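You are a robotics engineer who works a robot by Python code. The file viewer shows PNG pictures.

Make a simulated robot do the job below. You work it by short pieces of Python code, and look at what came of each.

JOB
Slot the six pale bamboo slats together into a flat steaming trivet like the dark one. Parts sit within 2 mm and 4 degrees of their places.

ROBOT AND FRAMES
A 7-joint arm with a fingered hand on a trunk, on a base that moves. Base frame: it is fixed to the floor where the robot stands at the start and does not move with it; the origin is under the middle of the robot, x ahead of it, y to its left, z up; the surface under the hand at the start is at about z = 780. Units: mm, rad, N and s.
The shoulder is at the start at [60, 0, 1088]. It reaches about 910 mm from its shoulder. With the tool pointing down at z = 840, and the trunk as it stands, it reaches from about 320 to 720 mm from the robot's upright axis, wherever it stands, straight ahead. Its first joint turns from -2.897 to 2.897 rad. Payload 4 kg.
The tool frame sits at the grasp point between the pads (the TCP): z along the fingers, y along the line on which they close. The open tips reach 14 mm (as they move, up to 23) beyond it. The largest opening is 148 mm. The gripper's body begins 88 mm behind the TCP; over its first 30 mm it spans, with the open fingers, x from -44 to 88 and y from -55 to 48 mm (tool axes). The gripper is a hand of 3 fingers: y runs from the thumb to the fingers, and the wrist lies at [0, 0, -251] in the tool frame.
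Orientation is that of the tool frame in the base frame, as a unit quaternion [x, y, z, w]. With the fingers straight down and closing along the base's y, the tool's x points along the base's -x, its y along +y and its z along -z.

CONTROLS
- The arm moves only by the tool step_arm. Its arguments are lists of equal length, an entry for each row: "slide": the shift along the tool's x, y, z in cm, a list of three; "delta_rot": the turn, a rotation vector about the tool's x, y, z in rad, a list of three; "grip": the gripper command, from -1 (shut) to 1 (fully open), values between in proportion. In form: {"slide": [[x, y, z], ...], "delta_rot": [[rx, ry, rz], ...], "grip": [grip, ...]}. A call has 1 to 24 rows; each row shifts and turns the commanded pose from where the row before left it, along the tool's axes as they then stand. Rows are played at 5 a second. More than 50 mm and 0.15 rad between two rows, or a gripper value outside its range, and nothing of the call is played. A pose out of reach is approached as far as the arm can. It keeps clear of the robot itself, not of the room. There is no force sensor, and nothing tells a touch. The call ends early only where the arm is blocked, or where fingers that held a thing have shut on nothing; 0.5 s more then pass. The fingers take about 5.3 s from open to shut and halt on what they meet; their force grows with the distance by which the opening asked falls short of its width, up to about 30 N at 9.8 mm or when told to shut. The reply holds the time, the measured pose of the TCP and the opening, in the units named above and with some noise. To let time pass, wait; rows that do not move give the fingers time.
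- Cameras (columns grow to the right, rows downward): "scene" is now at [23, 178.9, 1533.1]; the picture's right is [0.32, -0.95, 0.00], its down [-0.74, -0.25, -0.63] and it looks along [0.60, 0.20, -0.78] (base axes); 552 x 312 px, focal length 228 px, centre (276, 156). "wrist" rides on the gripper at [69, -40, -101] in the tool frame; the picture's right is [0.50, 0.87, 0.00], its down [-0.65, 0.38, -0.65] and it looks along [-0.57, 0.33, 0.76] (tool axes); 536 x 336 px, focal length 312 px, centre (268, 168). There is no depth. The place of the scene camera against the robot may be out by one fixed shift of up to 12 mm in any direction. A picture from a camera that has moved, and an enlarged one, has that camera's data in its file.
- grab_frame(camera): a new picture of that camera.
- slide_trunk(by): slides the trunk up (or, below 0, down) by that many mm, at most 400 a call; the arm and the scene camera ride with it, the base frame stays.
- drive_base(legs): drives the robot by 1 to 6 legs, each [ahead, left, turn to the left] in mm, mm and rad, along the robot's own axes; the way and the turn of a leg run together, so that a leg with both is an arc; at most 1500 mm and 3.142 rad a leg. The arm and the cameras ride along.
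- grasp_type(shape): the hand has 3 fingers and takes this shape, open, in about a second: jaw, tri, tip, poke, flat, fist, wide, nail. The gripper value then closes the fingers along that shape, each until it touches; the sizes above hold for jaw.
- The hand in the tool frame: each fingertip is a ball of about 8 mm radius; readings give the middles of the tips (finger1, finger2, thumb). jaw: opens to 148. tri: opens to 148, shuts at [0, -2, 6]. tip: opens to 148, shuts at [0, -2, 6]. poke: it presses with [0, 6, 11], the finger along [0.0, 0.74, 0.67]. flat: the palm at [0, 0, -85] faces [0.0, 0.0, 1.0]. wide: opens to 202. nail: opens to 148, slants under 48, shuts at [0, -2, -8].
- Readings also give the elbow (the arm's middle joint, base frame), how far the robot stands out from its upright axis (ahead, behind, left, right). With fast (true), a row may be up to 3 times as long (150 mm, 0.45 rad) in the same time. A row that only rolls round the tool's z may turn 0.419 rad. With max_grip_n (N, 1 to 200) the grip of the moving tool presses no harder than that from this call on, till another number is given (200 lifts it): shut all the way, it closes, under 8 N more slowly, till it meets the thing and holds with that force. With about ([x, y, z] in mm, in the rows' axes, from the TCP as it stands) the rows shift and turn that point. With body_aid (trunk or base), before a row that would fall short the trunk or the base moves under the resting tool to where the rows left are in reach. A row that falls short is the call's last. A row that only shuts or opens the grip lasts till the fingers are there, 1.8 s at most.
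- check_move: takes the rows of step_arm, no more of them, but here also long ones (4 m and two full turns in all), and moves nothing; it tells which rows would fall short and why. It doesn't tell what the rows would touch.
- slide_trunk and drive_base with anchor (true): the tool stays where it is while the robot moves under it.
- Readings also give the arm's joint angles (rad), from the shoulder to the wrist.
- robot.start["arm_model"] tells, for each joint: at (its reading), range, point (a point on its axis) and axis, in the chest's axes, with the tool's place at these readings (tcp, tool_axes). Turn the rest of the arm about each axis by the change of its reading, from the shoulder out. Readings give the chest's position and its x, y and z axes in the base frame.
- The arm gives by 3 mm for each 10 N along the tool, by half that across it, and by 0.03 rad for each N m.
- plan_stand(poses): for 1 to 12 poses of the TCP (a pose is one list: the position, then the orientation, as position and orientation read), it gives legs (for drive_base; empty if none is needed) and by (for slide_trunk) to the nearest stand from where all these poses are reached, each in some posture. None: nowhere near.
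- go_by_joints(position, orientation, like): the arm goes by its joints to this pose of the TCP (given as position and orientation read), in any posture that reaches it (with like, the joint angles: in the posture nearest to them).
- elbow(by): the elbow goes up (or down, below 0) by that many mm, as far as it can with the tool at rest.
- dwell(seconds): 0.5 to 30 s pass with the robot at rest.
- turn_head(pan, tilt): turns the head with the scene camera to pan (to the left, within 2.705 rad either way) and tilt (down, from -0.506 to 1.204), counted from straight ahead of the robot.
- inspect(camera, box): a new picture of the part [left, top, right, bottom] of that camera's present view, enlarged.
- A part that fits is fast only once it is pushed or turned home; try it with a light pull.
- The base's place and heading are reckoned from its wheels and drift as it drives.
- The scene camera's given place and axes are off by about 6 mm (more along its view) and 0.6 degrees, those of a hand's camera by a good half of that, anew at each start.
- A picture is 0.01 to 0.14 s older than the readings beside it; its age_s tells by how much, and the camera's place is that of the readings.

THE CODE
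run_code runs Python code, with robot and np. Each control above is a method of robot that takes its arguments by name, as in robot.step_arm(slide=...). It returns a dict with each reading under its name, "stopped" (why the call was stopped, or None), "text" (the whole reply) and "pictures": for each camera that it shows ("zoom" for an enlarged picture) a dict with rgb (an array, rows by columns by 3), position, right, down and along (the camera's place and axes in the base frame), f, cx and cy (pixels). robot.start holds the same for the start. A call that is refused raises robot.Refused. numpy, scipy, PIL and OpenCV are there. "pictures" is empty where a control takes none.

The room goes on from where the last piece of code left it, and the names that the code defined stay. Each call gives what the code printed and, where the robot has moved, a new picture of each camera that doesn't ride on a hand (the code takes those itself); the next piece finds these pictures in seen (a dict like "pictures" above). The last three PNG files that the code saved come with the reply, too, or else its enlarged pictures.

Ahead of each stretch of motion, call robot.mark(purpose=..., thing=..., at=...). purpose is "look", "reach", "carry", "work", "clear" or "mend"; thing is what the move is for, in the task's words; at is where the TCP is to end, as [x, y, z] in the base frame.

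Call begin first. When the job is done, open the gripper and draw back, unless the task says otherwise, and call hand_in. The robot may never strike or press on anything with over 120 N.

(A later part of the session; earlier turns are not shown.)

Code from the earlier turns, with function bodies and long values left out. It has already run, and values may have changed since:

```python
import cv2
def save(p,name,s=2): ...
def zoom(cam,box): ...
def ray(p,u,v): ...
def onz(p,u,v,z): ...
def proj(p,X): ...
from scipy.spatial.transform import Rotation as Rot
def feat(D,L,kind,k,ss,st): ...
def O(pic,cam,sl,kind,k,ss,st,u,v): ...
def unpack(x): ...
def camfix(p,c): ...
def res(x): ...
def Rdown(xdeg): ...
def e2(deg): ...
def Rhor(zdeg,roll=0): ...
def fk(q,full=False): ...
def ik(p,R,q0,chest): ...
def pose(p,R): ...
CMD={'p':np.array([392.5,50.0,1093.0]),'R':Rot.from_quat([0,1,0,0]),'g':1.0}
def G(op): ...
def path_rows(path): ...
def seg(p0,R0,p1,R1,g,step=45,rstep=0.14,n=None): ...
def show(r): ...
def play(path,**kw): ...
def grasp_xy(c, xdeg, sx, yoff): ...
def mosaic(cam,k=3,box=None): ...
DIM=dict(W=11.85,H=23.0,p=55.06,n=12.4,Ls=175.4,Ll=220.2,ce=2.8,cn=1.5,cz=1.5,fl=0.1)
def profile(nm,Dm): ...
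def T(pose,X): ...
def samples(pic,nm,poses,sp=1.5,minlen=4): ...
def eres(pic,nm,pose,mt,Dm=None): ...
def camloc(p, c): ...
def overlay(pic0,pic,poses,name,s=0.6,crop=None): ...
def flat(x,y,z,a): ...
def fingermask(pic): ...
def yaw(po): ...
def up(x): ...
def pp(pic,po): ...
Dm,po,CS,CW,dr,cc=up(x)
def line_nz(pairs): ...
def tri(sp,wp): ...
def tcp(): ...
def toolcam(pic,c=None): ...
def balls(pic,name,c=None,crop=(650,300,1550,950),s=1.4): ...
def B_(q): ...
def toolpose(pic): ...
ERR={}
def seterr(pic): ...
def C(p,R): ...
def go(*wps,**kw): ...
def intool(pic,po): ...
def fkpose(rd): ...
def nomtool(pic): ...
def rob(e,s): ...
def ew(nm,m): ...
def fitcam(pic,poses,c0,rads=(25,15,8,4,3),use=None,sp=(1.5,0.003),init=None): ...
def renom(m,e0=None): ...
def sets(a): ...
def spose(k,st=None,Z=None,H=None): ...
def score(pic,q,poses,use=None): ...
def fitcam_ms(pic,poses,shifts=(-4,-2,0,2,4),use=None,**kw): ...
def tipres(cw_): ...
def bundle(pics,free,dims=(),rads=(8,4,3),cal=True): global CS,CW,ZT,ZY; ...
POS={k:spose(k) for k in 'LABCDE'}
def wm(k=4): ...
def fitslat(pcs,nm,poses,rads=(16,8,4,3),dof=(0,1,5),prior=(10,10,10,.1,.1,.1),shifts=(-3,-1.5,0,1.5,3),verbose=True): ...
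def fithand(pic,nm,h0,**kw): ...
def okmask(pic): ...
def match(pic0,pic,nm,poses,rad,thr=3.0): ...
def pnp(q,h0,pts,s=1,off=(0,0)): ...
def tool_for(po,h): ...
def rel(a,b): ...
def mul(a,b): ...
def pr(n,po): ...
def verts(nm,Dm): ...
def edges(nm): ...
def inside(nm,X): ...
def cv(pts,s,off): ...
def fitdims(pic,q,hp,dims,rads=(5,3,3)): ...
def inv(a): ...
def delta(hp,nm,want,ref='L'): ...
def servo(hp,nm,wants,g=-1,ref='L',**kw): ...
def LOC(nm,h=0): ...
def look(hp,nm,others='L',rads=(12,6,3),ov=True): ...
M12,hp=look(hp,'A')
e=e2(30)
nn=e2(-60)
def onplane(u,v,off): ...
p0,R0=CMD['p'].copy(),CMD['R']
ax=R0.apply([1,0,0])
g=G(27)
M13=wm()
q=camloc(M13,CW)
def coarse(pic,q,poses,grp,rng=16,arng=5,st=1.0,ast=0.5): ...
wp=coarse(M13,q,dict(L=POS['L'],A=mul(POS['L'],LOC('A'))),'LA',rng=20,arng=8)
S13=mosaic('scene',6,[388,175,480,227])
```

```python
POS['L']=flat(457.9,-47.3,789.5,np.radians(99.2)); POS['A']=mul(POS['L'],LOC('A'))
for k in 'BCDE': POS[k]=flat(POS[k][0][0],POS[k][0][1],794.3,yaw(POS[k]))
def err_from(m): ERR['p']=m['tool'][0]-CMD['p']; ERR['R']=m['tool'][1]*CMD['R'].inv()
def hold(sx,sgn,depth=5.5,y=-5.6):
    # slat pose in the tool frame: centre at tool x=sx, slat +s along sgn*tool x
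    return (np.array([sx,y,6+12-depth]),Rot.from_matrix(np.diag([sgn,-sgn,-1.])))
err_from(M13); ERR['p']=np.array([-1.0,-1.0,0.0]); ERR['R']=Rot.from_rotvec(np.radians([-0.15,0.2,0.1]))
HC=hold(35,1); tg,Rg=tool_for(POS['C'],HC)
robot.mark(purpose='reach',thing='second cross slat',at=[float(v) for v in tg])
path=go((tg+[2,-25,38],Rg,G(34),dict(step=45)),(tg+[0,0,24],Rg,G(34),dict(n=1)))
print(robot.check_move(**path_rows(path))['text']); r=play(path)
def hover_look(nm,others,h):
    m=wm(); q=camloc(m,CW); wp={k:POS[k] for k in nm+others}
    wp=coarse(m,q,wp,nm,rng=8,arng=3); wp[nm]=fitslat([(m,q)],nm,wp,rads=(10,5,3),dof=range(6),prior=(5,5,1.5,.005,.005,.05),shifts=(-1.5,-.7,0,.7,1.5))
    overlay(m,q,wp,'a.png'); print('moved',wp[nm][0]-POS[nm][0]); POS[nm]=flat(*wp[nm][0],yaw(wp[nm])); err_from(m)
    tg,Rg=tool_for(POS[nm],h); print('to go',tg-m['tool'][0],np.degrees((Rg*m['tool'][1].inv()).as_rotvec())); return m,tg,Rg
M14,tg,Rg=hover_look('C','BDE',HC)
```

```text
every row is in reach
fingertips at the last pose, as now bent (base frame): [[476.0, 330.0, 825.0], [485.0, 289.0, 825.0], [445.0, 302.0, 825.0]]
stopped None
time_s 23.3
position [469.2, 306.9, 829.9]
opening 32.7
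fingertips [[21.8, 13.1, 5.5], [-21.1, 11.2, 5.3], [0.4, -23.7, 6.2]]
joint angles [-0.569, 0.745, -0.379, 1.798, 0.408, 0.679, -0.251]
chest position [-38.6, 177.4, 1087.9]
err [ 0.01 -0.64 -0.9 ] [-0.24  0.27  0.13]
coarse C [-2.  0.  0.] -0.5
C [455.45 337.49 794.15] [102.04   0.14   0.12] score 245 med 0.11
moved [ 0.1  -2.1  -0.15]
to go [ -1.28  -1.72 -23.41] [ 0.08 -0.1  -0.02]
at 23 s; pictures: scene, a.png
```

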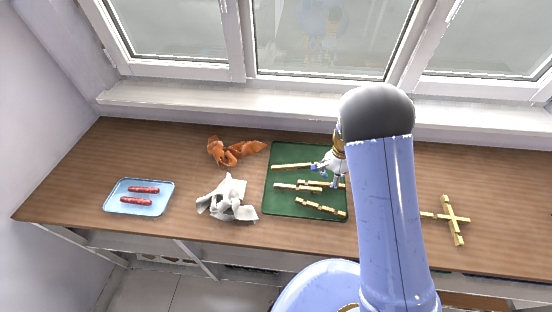

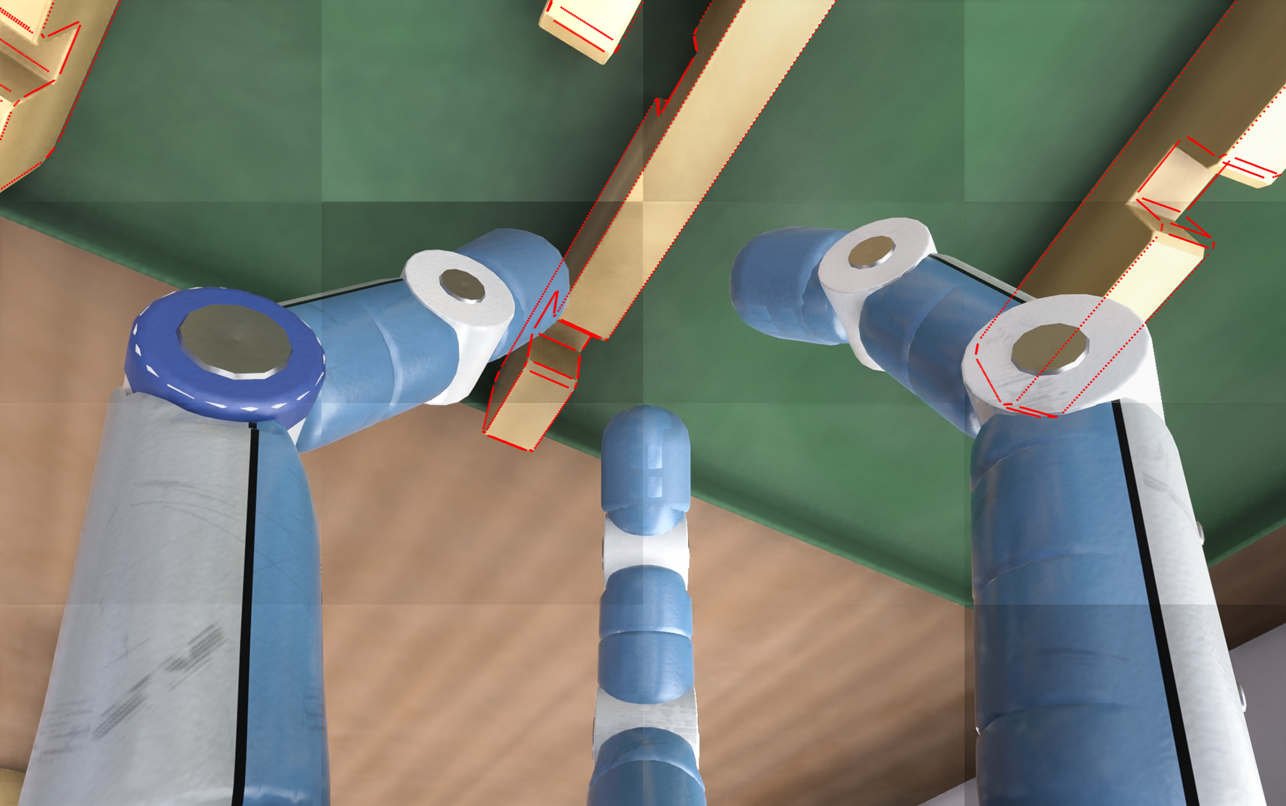

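```python
r=play(go((tg+[0,0,16],Rg,G(34),dict(n=1)),(tg,Rg,G(34),dict(n=2))))
M15=wm(); h=fithand(M15,'C',HC)
if np.linalg.norm(h[0]-HC[0])<2.5:
    r=play([(CMD['p'],CMD['R'],-1)],max_grip_n=10)
    M16=wm(); HC=fithand(M16,'C',h,rads=(30,16,8,4,3)); overlay(M16,toolcam(M16),{'C':HC},'a.png'); print(HC[1].inv().apply(M16['tips']-HC[0]))
else: overlay(M15,toolcam(M15),{'C':h},'a.png')
```

```text
stopped None
time_s 24.3
position [467.9, 304.3, 808.0]
opening 32.7
fingertips [[21.8, 13.1, 5.5], [-21.1, 11.2, 5.3], [0.4, -23.7, 6.2]]
joint angles [-0.545, 0.785, -0.349, 1.806, 0.428, 0.627, -0.274]
chest position [-38.6, 177.6, 1087.9]
err [-0.01 -1.52  0.61] [-0.23  0.3   0.15]
C [35.81 -3.88 13.26] [   0.2    -0.39 -179.95] score 301 med 0.10
stopped None
time_s 25.8
position [468.0, 304.4, 807.5]
opening 13.0
fingertips [[6.7, 6.5, 4.0], [-7.0, 6.1, 4.0], [0.4, -16.0, 5.8]]
joint angles [-0.545, 0.787, -0.349, 1.806, 0.428, 0.625, -0.274]
chest position [-38.5, 177.6, 1087.9]
err [ 0.09 -1.42  0.11] [-0.23  0.3   0.31]
C [35.83 -3.99 12.39] [ -0.2   -0.62 175.98] score 231 med 0.11
[[-29.25 -10.93   7.32]
 [-42.95 -10.47   7.21]
 [-35.45  11.67   7.04]]
at 26 s; pictures: scene, a.png
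```

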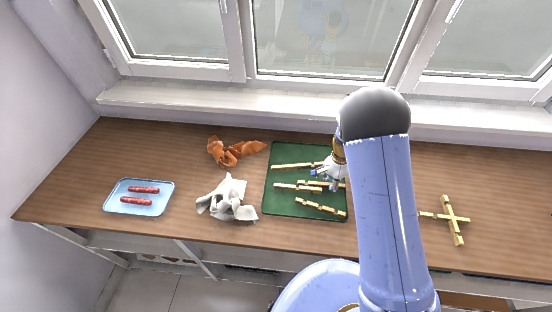

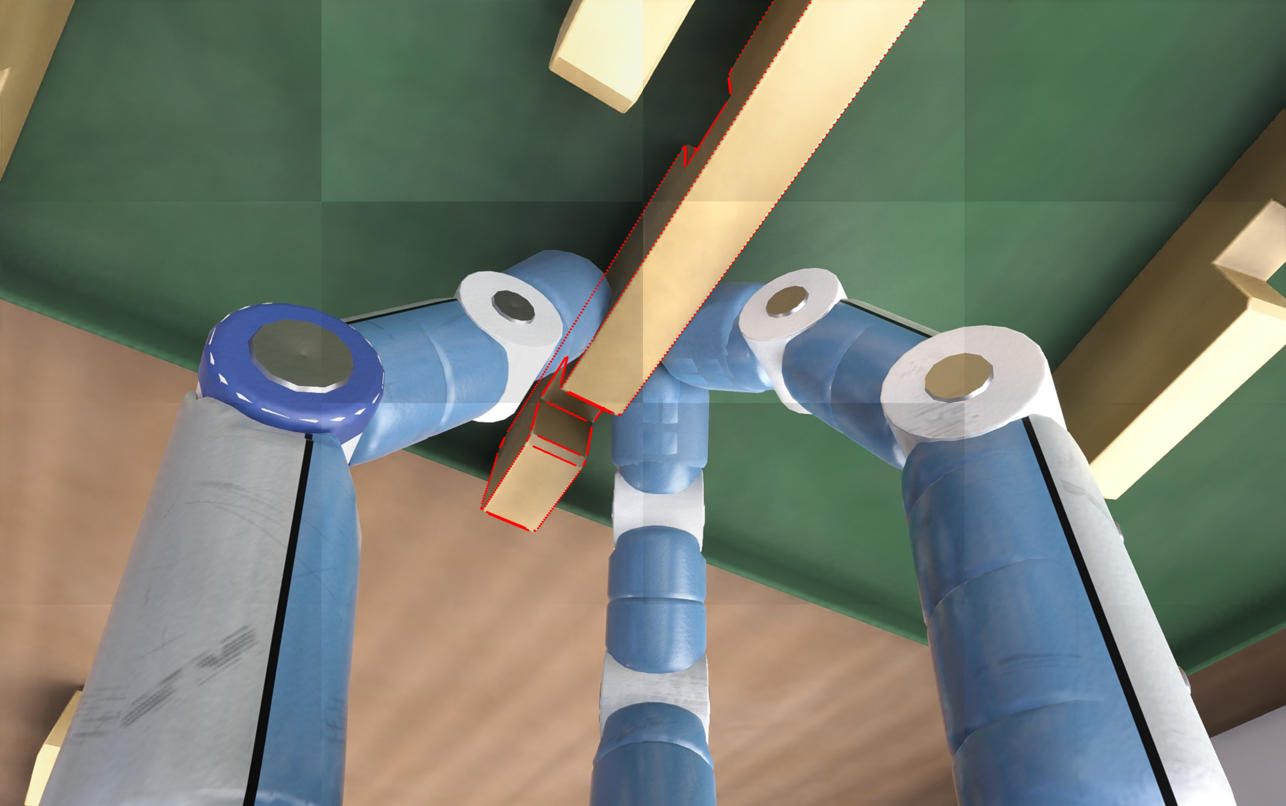

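```python
def carry(nm,h,hgt=36,loc=None):
    pt,Rt=tool_for(mul(POS['L'],loc or LOC(nm)),h); p0,R0=CMD['p'].copy(),CMD['R']
    ERR['p']=np.array([-0.1,-0.7,0.8]); ERR['R']=Rot.from_rotvec(np.radians([-0.1,0.22,0.1]))
    p1,R1=C(pt,Rt); d=p1-p0; d[2]=0; d/=np.linalg.norm(d)
    path=[(p0+[0,0,z],R0,-1) for z in (6,16,32)]
    path+=seg(p0+[0,0,32],R0,p0+[0,0,48]+d*15,R0,-1,n=1)
    path+=seg(path[-1][0],R0,p1-d*22+[0,0,hgt+14],R1,-1,step=40)
    path+=[(p1-d*5+[0,0,hgt+8],R1,-1),(p1+[0,0,hgt],R1,-1)]
    return pt,path
pt,path=carry('C',HC); robot.mark(purpose='carry',thing='second cross slat',at=[float(v) for v in pt])
print(robot.check_move(**path_rows(path))['text']); r=play(path)
def first_look(nm,h,grp):
    m=wm(); h=fithand(m,nm,h); wp={k:POS[k] for k in grp}; wp[nm]=mul(m['tool'],h)
    wp=coarse(m,camloc(m,CW),wp,grp,rng=6,arng=2)
    return look({k:rel(m['tool'],v) for k,v in wp.items()},nm,grp)
M17,hp=first_look('C',HC,'LA')
```

```text
every row is in reach
fingertips at the last pose, as now bent (base frame): [[476.0, 23.0, 832.0], [490.0, 26.0, 832.0], [486.0, 2.0, 832.0]]
stopped None
time_s 29.7
position [482.8, 16.5, 836.6]
opening 13.4
fingertips [[6.3, 5.7, 2.8], [-5.4, 6.8, 3.4], [0.7, -16.9, 6.4]]
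joint angles [0.239, 0.731, -0.084, 1.726, -0.016, 0.663, -2.014]
chest position [-38.5, 177.5, 1087.4]
err [-1.17 -1.58  0.2 ] [ 0.05  0.29 -0.04]
C [35.88 -4.53 13.51] [ -0.52  -2.25 174.92] score 261 med 0.27
coarse LA [0. 1. 0.] 0.0
C [35.88 -4.52 13.54] [ -0.51  -2.28 174.93] score 262 med 0.26
L [ 35.71 -54.84  51.1 ] [ 89.66   4.11 179.47] score 139 med 0.13
 C in L [52.89 -0.45 33.85] [90.34  1.73 -0.96]
A [  35.8  -109.82   54.1 ] [ 179.55    0.77 -176.26] score 202 med 0.35
 C in A [  1.3  107.72  33.58] [-179.84    1.5    -1.33]
L world [456.86 -47.41 789.71] [99.15 -0.19  0.07]
at 30 s; pictures: scene, a.png
```

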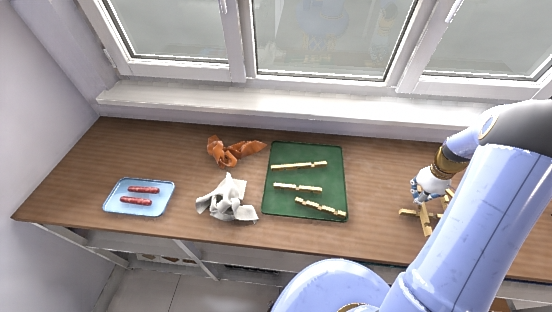

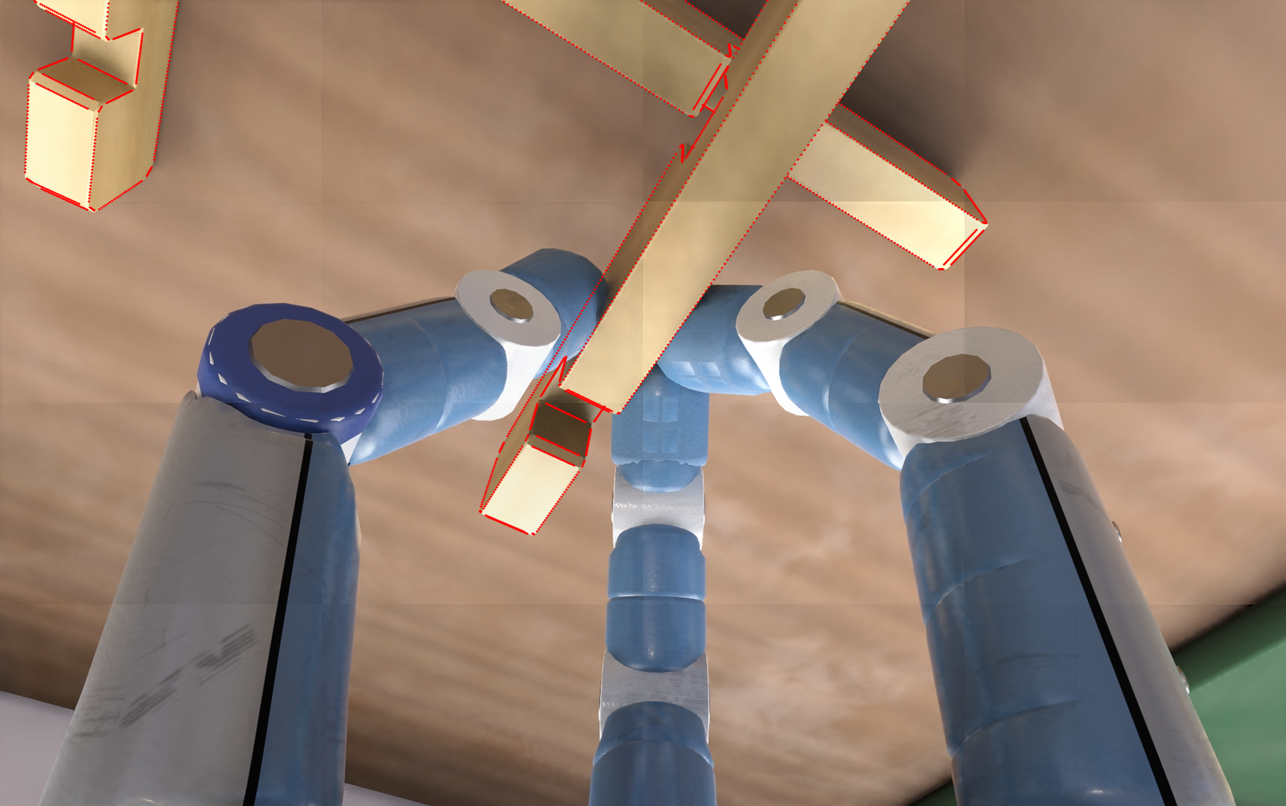

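```python
hp=servo(hp,'C',[(LOC('C',26.5),2)])
M18,hp=look(hp,'C','LA'); overlay(M18,toolcam(M18),hp,'b.png',1.8,[1020,30,1720,520])
```

```text
stopped None
time_s 30.4
position [481.8, 18.7, 828.5]
opening 13.4
fingertips [[6.3, 5.7, 2.8], [-5.4, 6.8, 3.4], [0.7, -16.9, 6.4]]
joint angles [0.202, 0.757, -0.106, 1.716, -0.035, 0.672, -1.97]
chest position [-38.3, 177.6, 1087.4]
err [-1.8  -1.47  0.63] [-0.09 -0.01 -0.19]
C [35.84 -4.41 13.52] [ -0.29  -2.24 174.96] score 260 med 0.27
L [ 33.36 -57.43  45.43] [ 89.27   5.1  177.96] score 129 med 0.18
 C in L [55.68  0.84 27.12] [89.76  0.24  0.07]
A [  33.05 -112.54   49.42] [ 179.26    2.44 -175.41] score 202 med 0.44
 C in A [  0.13 110.69  27.15] [179.54  -0.16  -0.43]
L world [455.88 -47.03 788.53] [99.03 -0.11  0.27]
at 30 s; pictures: scene, a.png, b.png
```

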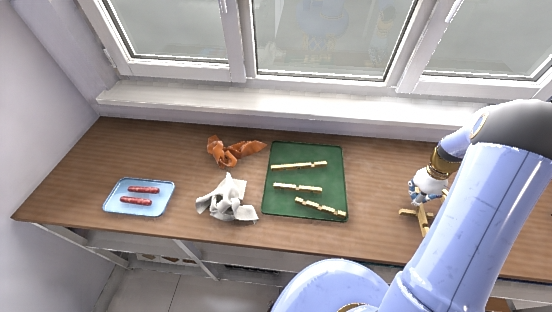

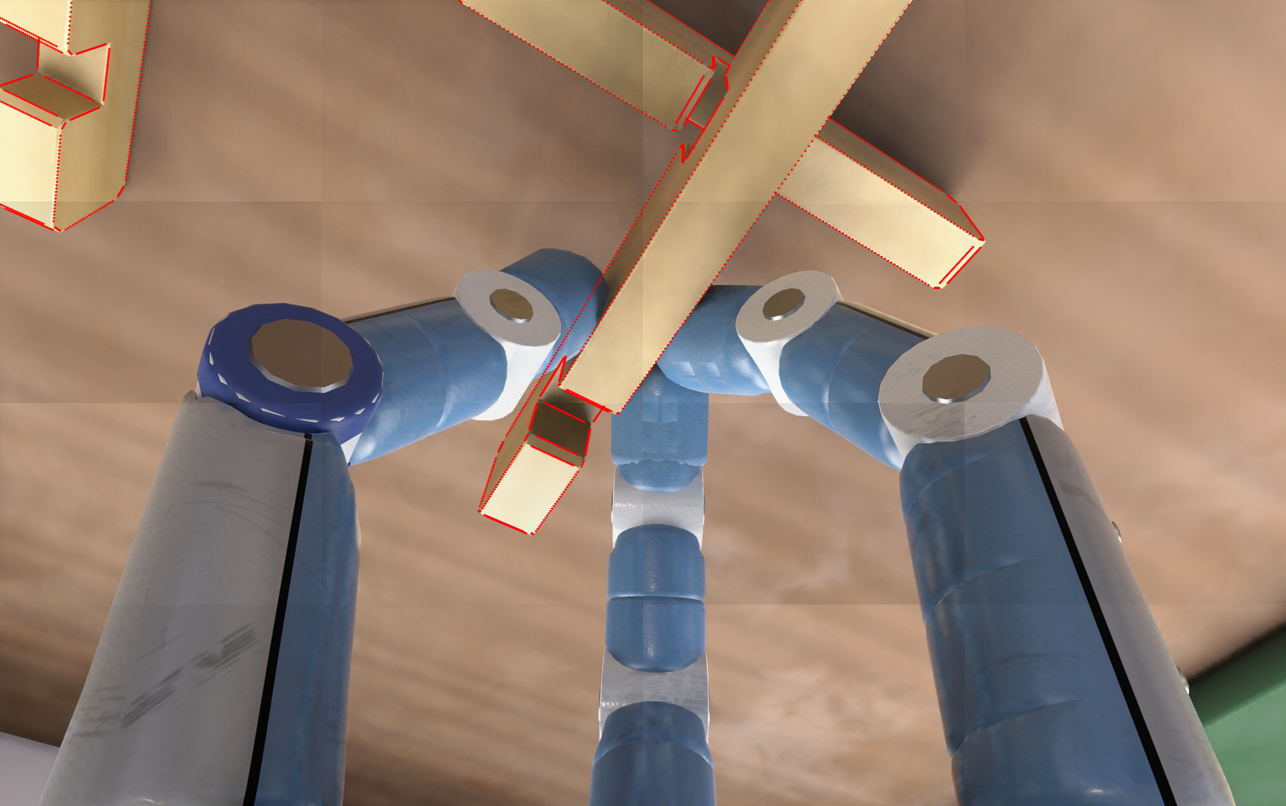

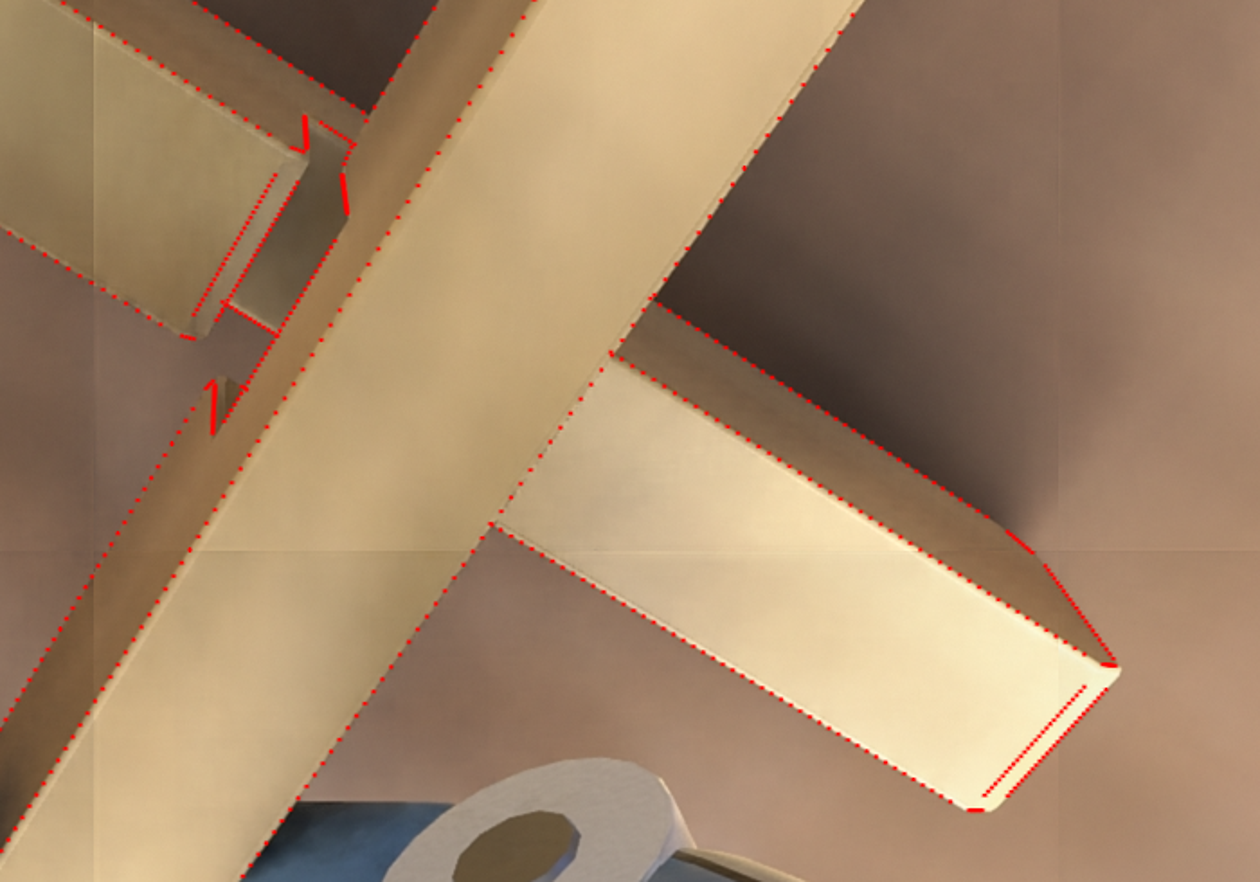

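```python
o=flat(0,0.2,0,0)
hp=servo(hp,'C',[(mul(o,LOC('C',23)),1),(mul(o,LOC('C',6)),4)])
M19,hp=look(hp,'C','LA'); overlay(M19,toolcam(M19),hp,'b.png',1.8,[1020,30,1720,520])
```

```text
stopped None
time_s 31.9
position [483.8, 19.2, 806.8]
opening 13.4
fingertips [[6.3, 5.7, 2.8], [-5.4, 6.8, 3.4], [0.7, -16.9, 6.4]]
joint angles [0.206, 0.806, -0.099, 1.703, -0.04, 0.634, -1.972]
chest position [-38.5, 177.5, 1087.4]
err [-0.49 -0.61  0.19] [-0.11 -0.22  0.14]
C [35.93 -4.53 13.21] [ -0.42  -1.8  175.06] score 229 med 0.26
L [ 35.92 -58.9   23.78] [ 89.96   5.2  177.82] score 162 med 0.17
 C in L [55.1  -0.25  5.59] [90.53 -0.42  0.24]
A [  36.33 -113.98   28.25] [ 179.48    2.79 -175.7 ] score 55 med 0.28
 C in A [  2.12 110.26   6.71] [179.83  -0.98  -0.64]
L world [457.39 -46.68 789.45] [98.88 -0.21 -0.  ]
at 32 s; pictures: scene, a.png, b.png
```

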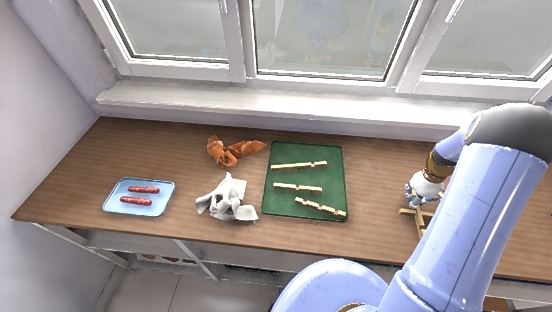

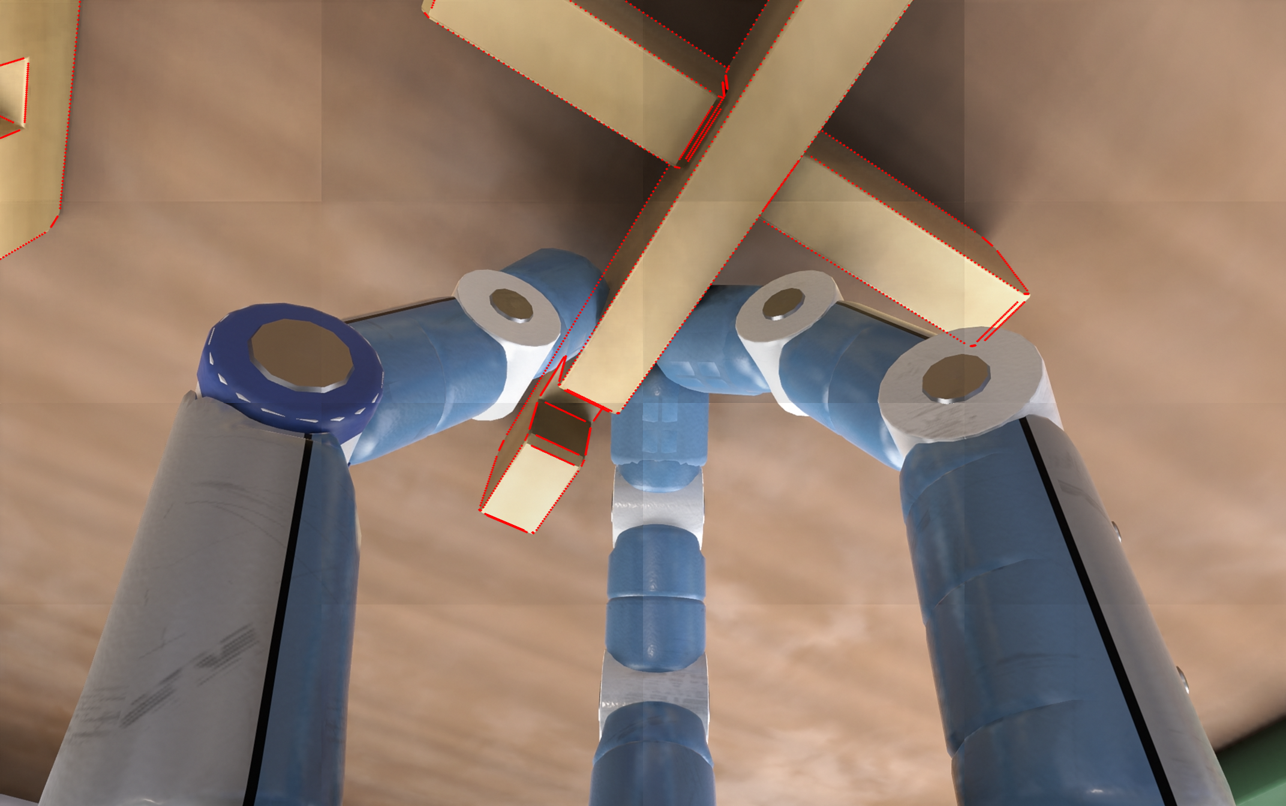

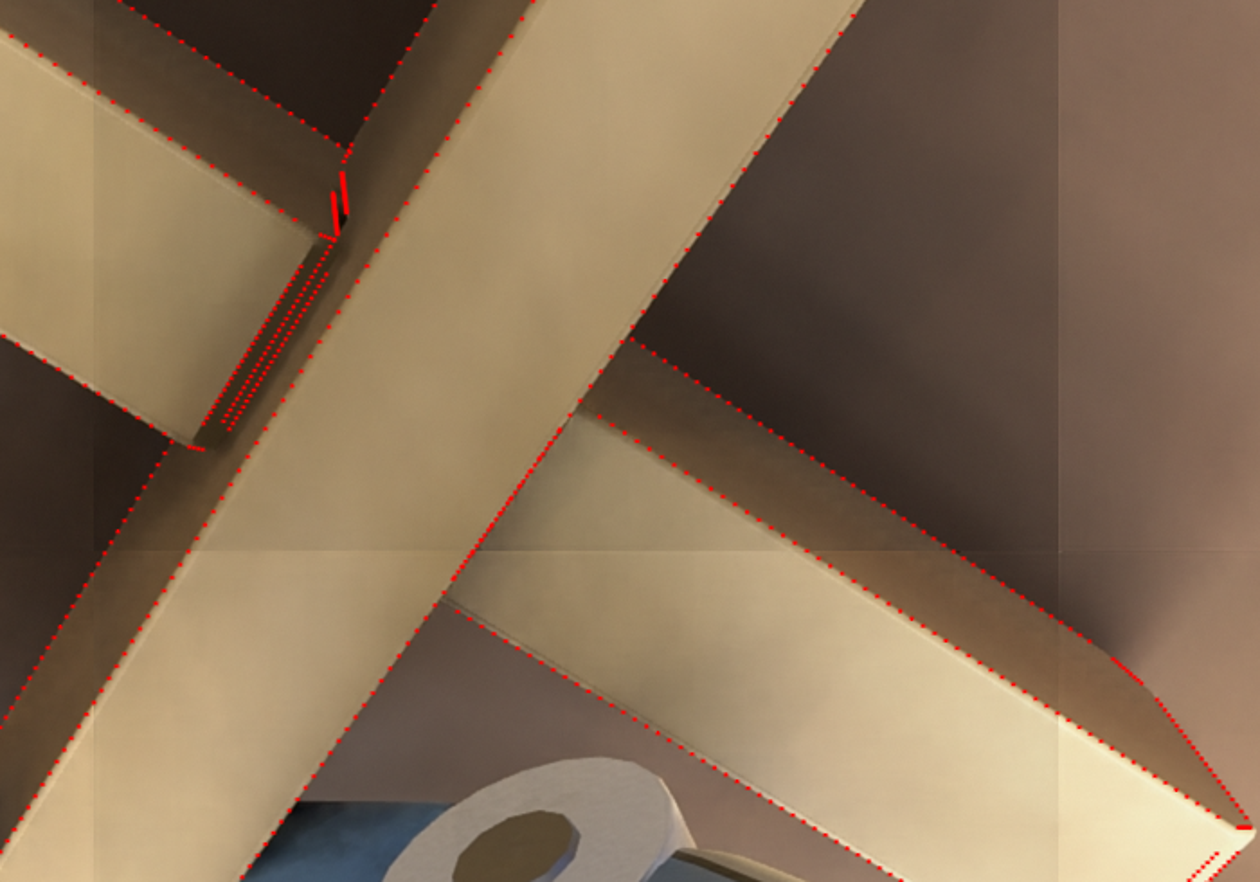

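```python
robot.mark(purpose='clear',thing='second cross slat',at=[float(v) for v in CMD['p']+[0,0,35]])
r=play([(CMD['p'],CMD['R'],G(24))])
M20=wm(); q=toolcam(M20); h2=dict(L=hp['L'],A=hp['A'],C=mul(hp['L'],LOC('C')))
h2=coarse(M20,q,h2,'LAC',rng=10,arng=4)
for k in 'LC': h2[k]=fitslat([(M20,q)],k,h2,rads=(16,8,4,3),dof=range(6),prior=(3,3,3,.02,.02,.05))
pr('C in L',rel(h2['L'],h2['C'])); pr('L world',mul(M20['tool'],h2['L'])); overlay(M20,q,h2,'a.png')
```

```text
stopped None
time_s 33.2
position [483.8, 19.1, 807.0]
opening 23.9
fingertips [[16.2, 9.5, 4.7], [-15.3, 10.0, 5.0], [-0.2, -20.4, 6.4]]
joint angles [0.206, 0.805, -0.099, 1.703, -0.04, 0.634, -1.97]
chest position [-38.5, 177.5, 1087.4]
err [-0.49 -0.71  0.39] [-0.11 -0.22  0.14]
coarse LAC [ 0. -1.  0.] 0.0
L [ 35.43 -58.97  23.84] [ 90.24   5.39 177.84] score 132 med 0.15
C [35.22 -4.27 18.59] [  0.37  -2.4  175.02] score 252 med 0.20
C in L [54.95  0.02  0.09] [90.09  0.24  0.41]
L world [457.94 -46.76 789.68] [98.55 -0.38 -0.03]
at 33 s; pictures: scene, a.png
```

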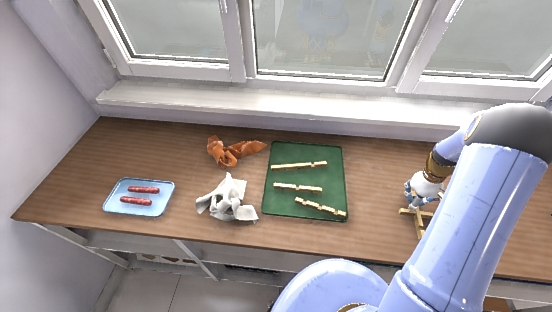

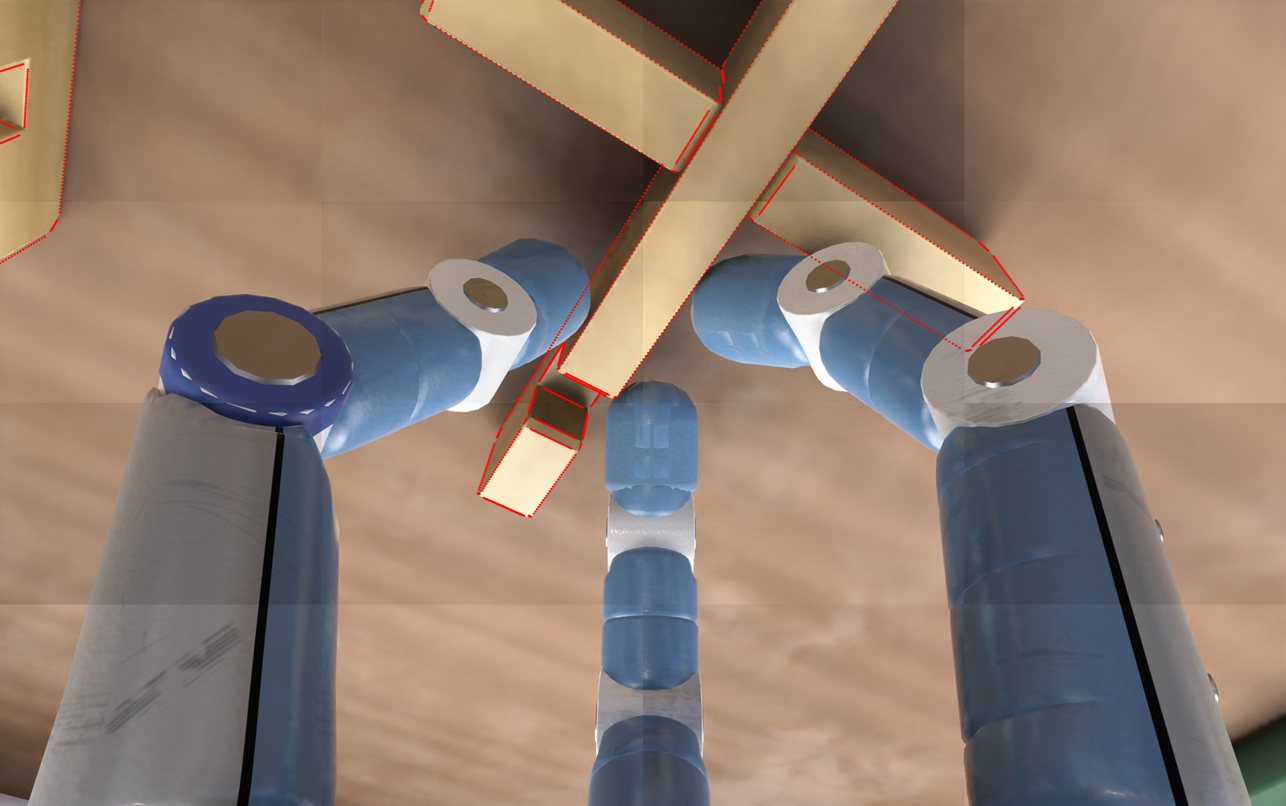

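```python
POS['L']=flat(457.6,-46.9,789.5,np.radians(98.7))
for k in 'AC': POS[k]=mul(POS['L'],LOC(k))
for k in 'BDE': POS[k]=(POS[k][0]+[0.1,-2.0,0],POS[k][1])
def reach(nm,h,hg=24):
    tg,Rg=tool_for(POS[nm],h); ERR['p']=np.array([-0.2,-0.9,-0.2]); ERR['R']=Rot.from_rotvec(np.radians([-0.2,0.27,0.13]))
    p0,R0=CMD['p'].copy(),CMD['R']; p1,R1=C(tg,Rg); d=p1-p0; d[2]=0; d/=np.linalg.norm(d); g=G(34)
    path=[(p0+[0,0,10],R0,CMD['g']),(p0+[0,0,28]+d*6,R0,CMD['g'])]
    path+=seg(path[-1][0],R0,p1-d*20+[0,0,hg+12],R1,g,step=45)+[(p1+[0,0,hg],R1,g)]
    return tg,path
HD=hold(-21.5,1,depth=6,y=-5); tg,path=reach('D',HD)
robot.mark(purpose='reach',thing='far lengthwise slat',at=[float(v) for v in tg])
print(robot.check_move(**path_rows(path))['text']); r=play(path)
M21,tg,Rg=hover_look('D','BE',HD)
```

```text
every row is in reach
fingertips at the last pose, as now bent (base frame): [[421.0, 458.0, 826.0], [427.0, 426.0, 826.0], [394.0, 436.0, 825.0]]
stopped None
time_s 36.5
position [414.2, 437.4, 832.5]
opening 32.8
fingertips [[22.1, 12.6, 5.8], [-21.0, 12.1, 6.2], [-0.1, -25.3, 5.8]]
joint angles [-0.892, 0.752, -0.407, 1.785, 0.435, 0.691, 0.047]
chest position [-38.5, 177.4, 1087.7]
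err [ 0.07 -2.54  2.  ] [-0.17 -0.05  0.13]
coarse D [-1. -2.  0.] 0.0
D [414.72 416.61 794.82] [101.26   0.12   0.05] score 410 med 0.11
moved [ 1.42 -0.36  0.52]
to go [  0.58   1.84 -25.46] [-0.03  0.24 -0.11]
at 36 s; pictures: scene, a.png
```

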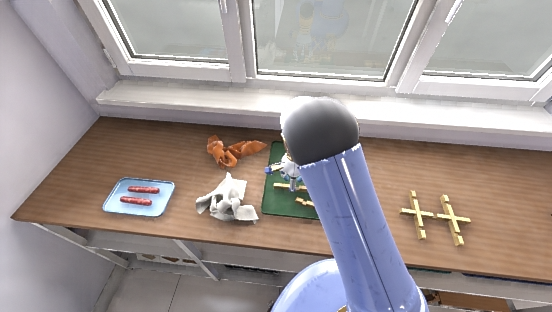

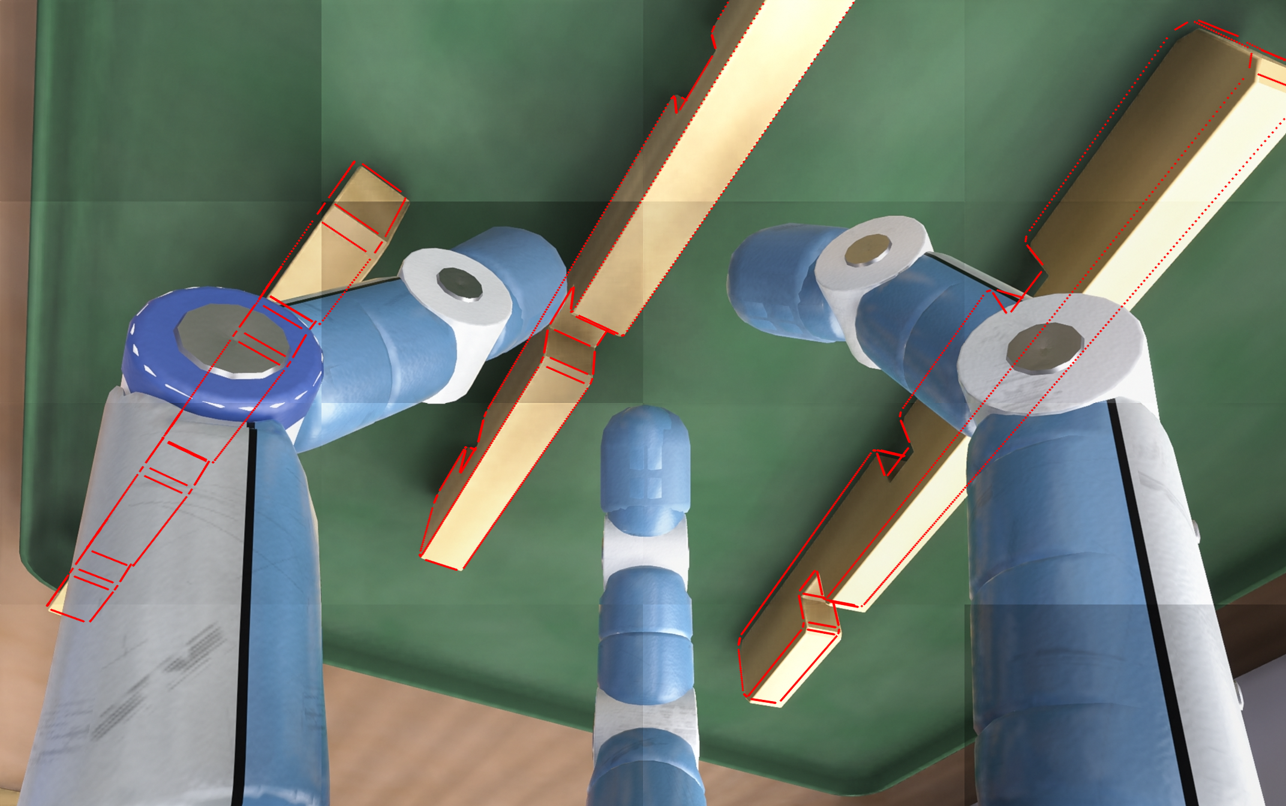

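```python
def grab(nm,tg,Rg,h0,F=10):
    play(go((tg+[0,0,16],Rg,CMD['g'],dict(n=1)),(tg,Rg,CMD['g'],dict(n=2))))
    m=wm(); h=fithand(m,nm,h0)
    if np.linalg.norm(h[0]-h0[0])<2.5:
        play([(CMD['p'],CMD['R'],-1)],max_grip_n=F)
        m=wm(); h=fithand(m,nm,h,rads=(30,16,8,4,3)); print(h[1].inv().apply(m['tips']-h[0]))
    overlay(m,toolcam(m),{nm:h},'a.png'); return m,h
M22,HD=grab('D',tg,Rg,HD)
```

```text
stopped None
time_s 37.5
position [414.9, 442.4, 807.1]
opening 32.8
fingertips [[22.1, 12.6, 5.8], [-21.0, 12.1, 6.2], [-0.1, -25.3, 5.8]]
joint angles [-0.867, 0.81, -0.372, 1.766, 0.457, 0.653, 0.033]
chest position [-38.6, 177.6, 1087.7]
err [0.19 0.62 2.06] [-0.04  0.37  0.24]
D [-22.59  -5.13  11.63] [  0.1   -0.41 179.95] score 393 med 0.09
stopped None
time_s 39.1
position [414.8, 442.5, 807.1]
opening 15.2
fingertips [[5.7, 6.9, 3.0], [-8.7, 7.0, 2.9], [-0.5, -15.9, 6.0]]
joint angles [-0.867, 0.81, -0.372, 1.768, 0.457, 0.651, 0.031]
chest position [-38.5, 177.6, 1087.7]
err [0.09 0.72 2.06] [-0.04  0.37  0.24]
D [-22.82  -3.8   10.16] [  0.94   0.04 175.6 ] score 327 med 0.12
[[ 28.7  -10.75   6.33]
 [ 14.3  -11.09   6.42]
 [ 22.12  12.11   5.09]]
at 39 s; pictures: scene, a.png
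```

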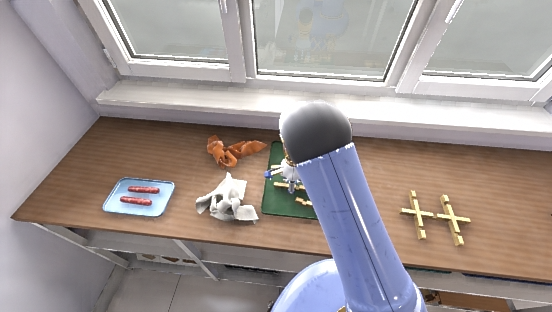

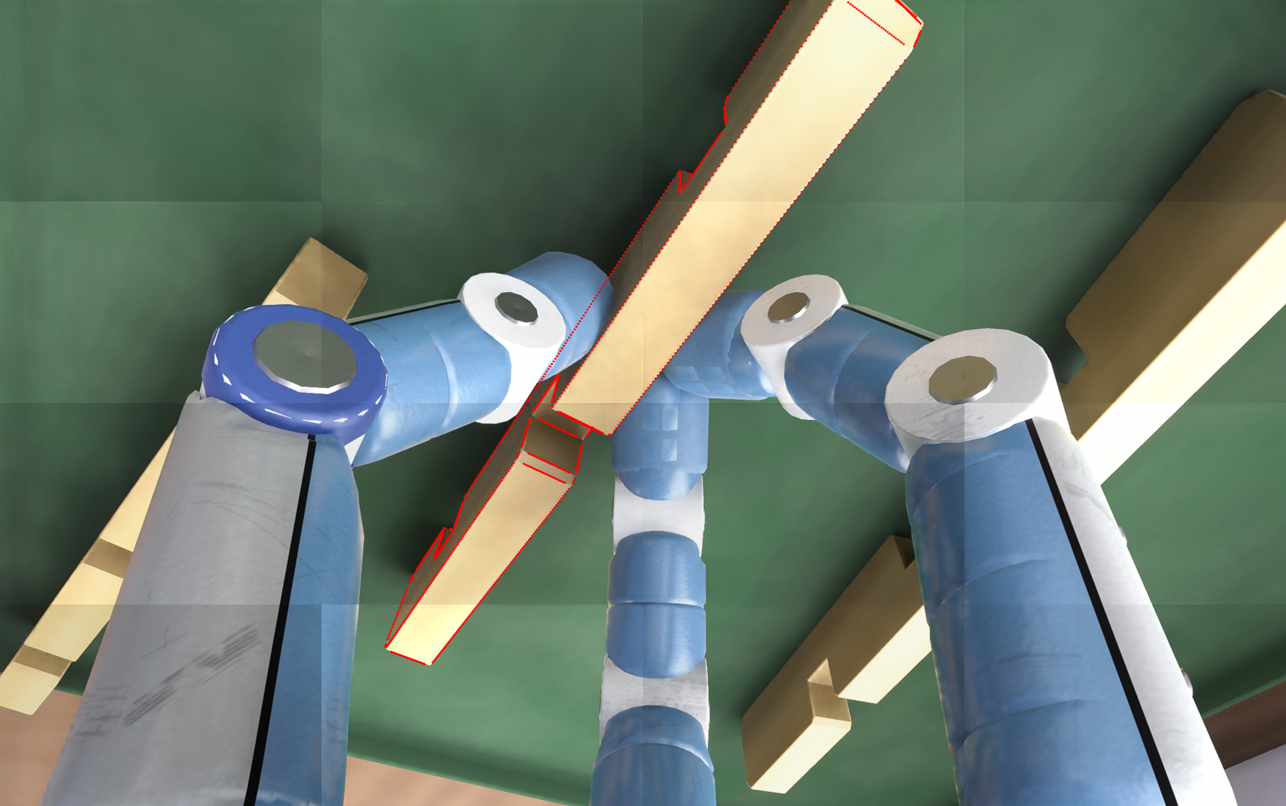

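```python
pt,path=carry('D',HD); robot.mark(purpose='carry',thing='far lengthwise slat',at=[float(v) for v in pt])
print(robot.check_move(**path_rows(path))['text']); r=play(path)
M23,hp=first_look('D',HD,'LAC')
def notches(hp,nm,others):
    for o in others:
        c=rel(LOC(o),LOC(nm))[0]; X=T(hp[o],[c[0],0,0]); want=rel(LOC(nm),LOC(o))[0][0]
        print('notch of',o,'from the held notch',hp[nm][1].inv().apply(X-hp[nm][0])-[want,0,0])
notches(hp,'D','AC')
```

```text
every row is in reach
fingertips at the last pose, as now bent (base frame): [[519.0, -8.0, 831.0], [521.0, -21.0, 831.0], [497.0, -17.0, 829.0]]
stopped None
time_s 43.1
position [513.2, -15.5, 833.7]
opening 15.3
fingertips [[5.7, 6.9, 3.0], [-6.5, 6.7, 3.3], [-0.5, -15.9, 6.0]]
joint angles [0.072, 0.927, -0.445, 1.436, 0.389, 0.934, -0.784]
chest position [-38.4, 177.5, 1087.8]
err [ 0.45 -0.88 -0.85] [-0.25  0.2   0.21]
D [-22.78  -3.69  10.26] [  0.26   0.46 175.03] score 302 med 0.26
coarse LAC [-2.  0.  0.] 0.0
D [-22.77  -3.69  10.25] [  0.26   0.46 175.03] score 302 med 0.26
L [-22.68 -57.14  48.  ] [  1.24   0.01 175.58] score 180 med 0.07
 D in L [  1.08 -56.18  33.52] [ 0.94 -0.52 -0.55]
A [-77.99 -58.48  48.33] [ 90.48   4.38 179.91] score 232 med 0.40
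 D in A [57.07 55.62 33.91] [90.18 -0.57 -0.6 ]
C [ 32.2  -55.81  48.17] [-88.94  -4.5  179.89] score 154 med 0.20
 D in C [-55.93  53.93  33.74] [-89.24  -0.42  -0.47]
L world [457.61 -48.65 790.01] [98.56  0.2  -0.04]
notch of A from the held notch [ -0.95   2.59 -33.33]
notch of C from the held notch [ -1.31   0.5  -34.12]
at 43 s; pictures: scene, a.png
```

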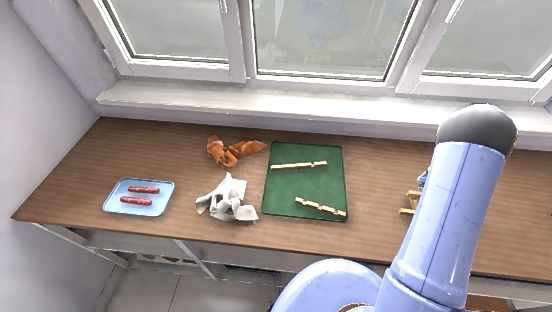

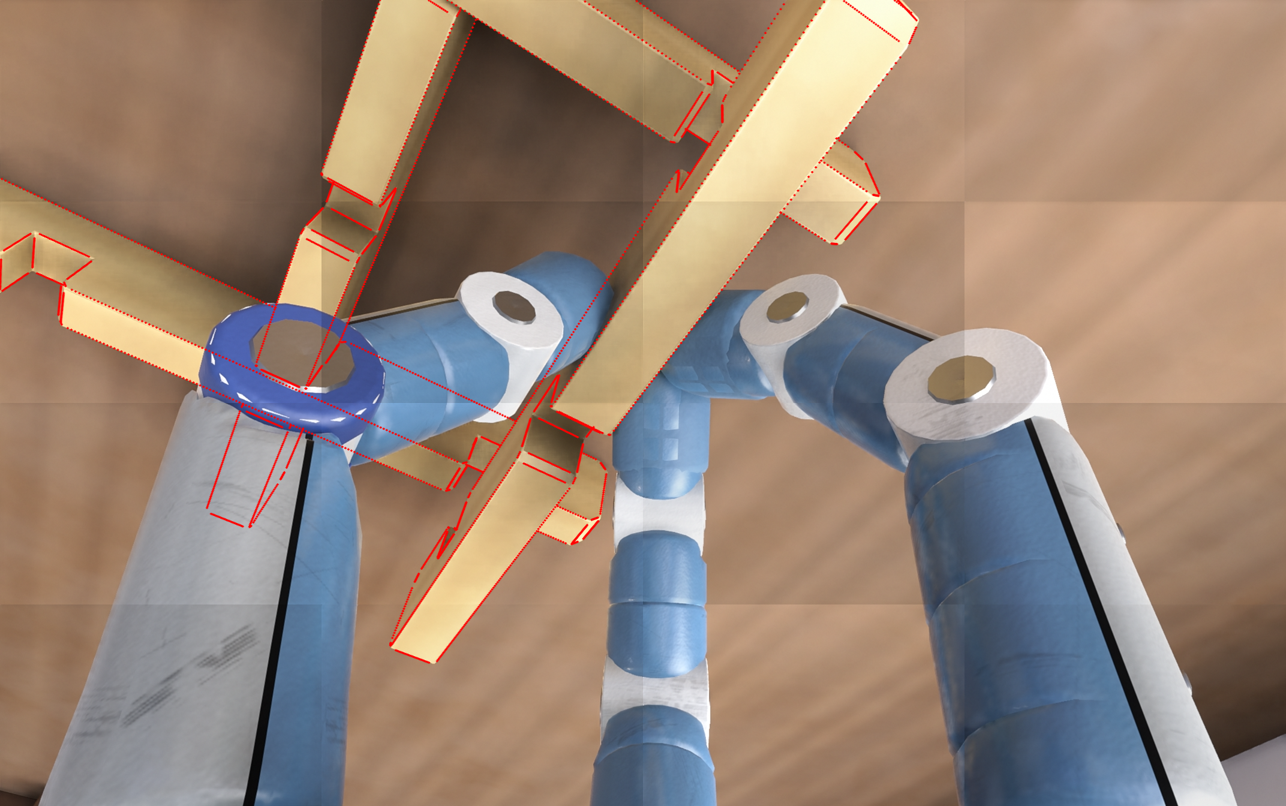

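```python
def aim(hp,nm,others):
    base=mul(hp['L'],LOC(nm)); E=[];S=[]
    for o in others:
        c=rel(LOC(o),LOC(nm))[0]; s=rel(LOC(nm),LOC(o))[0][0]
        E.append(base[1].inv().apply(T(hp[o],[c[0],0,0])-base[0])-[s,0,0]); S.append(s)
    E=np.array(E); k=np.polyfit(S,E[:,1],1); print('notch offsets',E.tolist() and np.round(E,2).tolist())
    return lambda h: mul(LOC(nm,h),flat(E[:,0].mean(),k[1],0,k[0]))
f_=aim(hp,'D','AC'); hp=servo(hp,'D',[(f_(26.5),2)])
M24,hp=look(hp,'D','LAC'); notches(hp,'D','AC')
```

```text
notch offsets [[0.41, 0.17, -0.35], [0.07, -0.13, -0.12]]
stopped None
time_s 43.9
position [511.9, -16.3, 826.5]
opening 15.3
fingertips [[5.7, 6.9, 3.0], [-6.5, 6.7, 3.3], [-0.5, -15.9, 6.0]]
joint angles [0.073, 0.946, -0.447, 1.424, 0.393, 0.935, -0.768]
chest position [-38.5, 177.4, 1087.8]
err [-0.34 -0.77 -0.78] [0.28 0.21 0.24]
D [-22.77  -3.7   10.25] [  0.26   0.46 175.03] score 306 med 0.26
L [-22.24 -56.2   42.01] [  0.26   0.2  175.06] score 171 med 0.09
 D in L [ -0.18 -55.04  27.12] [-0.02 -0.26 -0.03]
A [-77.53 -56.59  42.27] [ 89.43   4.94 179.98] score 244 med 0.40
 D in A [55.99 54.22 27.32] [89.14 -0.41 -0.03]
C [ 32.64 -55.76  42.28] [-89.95  -5.15 179.79] score 138 med 0.21
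 D in C [-54.78  55.27  27.43] [-90.25  -0.24   0.18]
L world [457.38 -48.64 789.38] [98.5  -0.01 -0.07]
notch of A from the held notch [  0.58   0.19 -26.93]
notch of C from the held notch [  0.15  -0.07 -27.66]
at 44 s; pictures: scene, a.png
```

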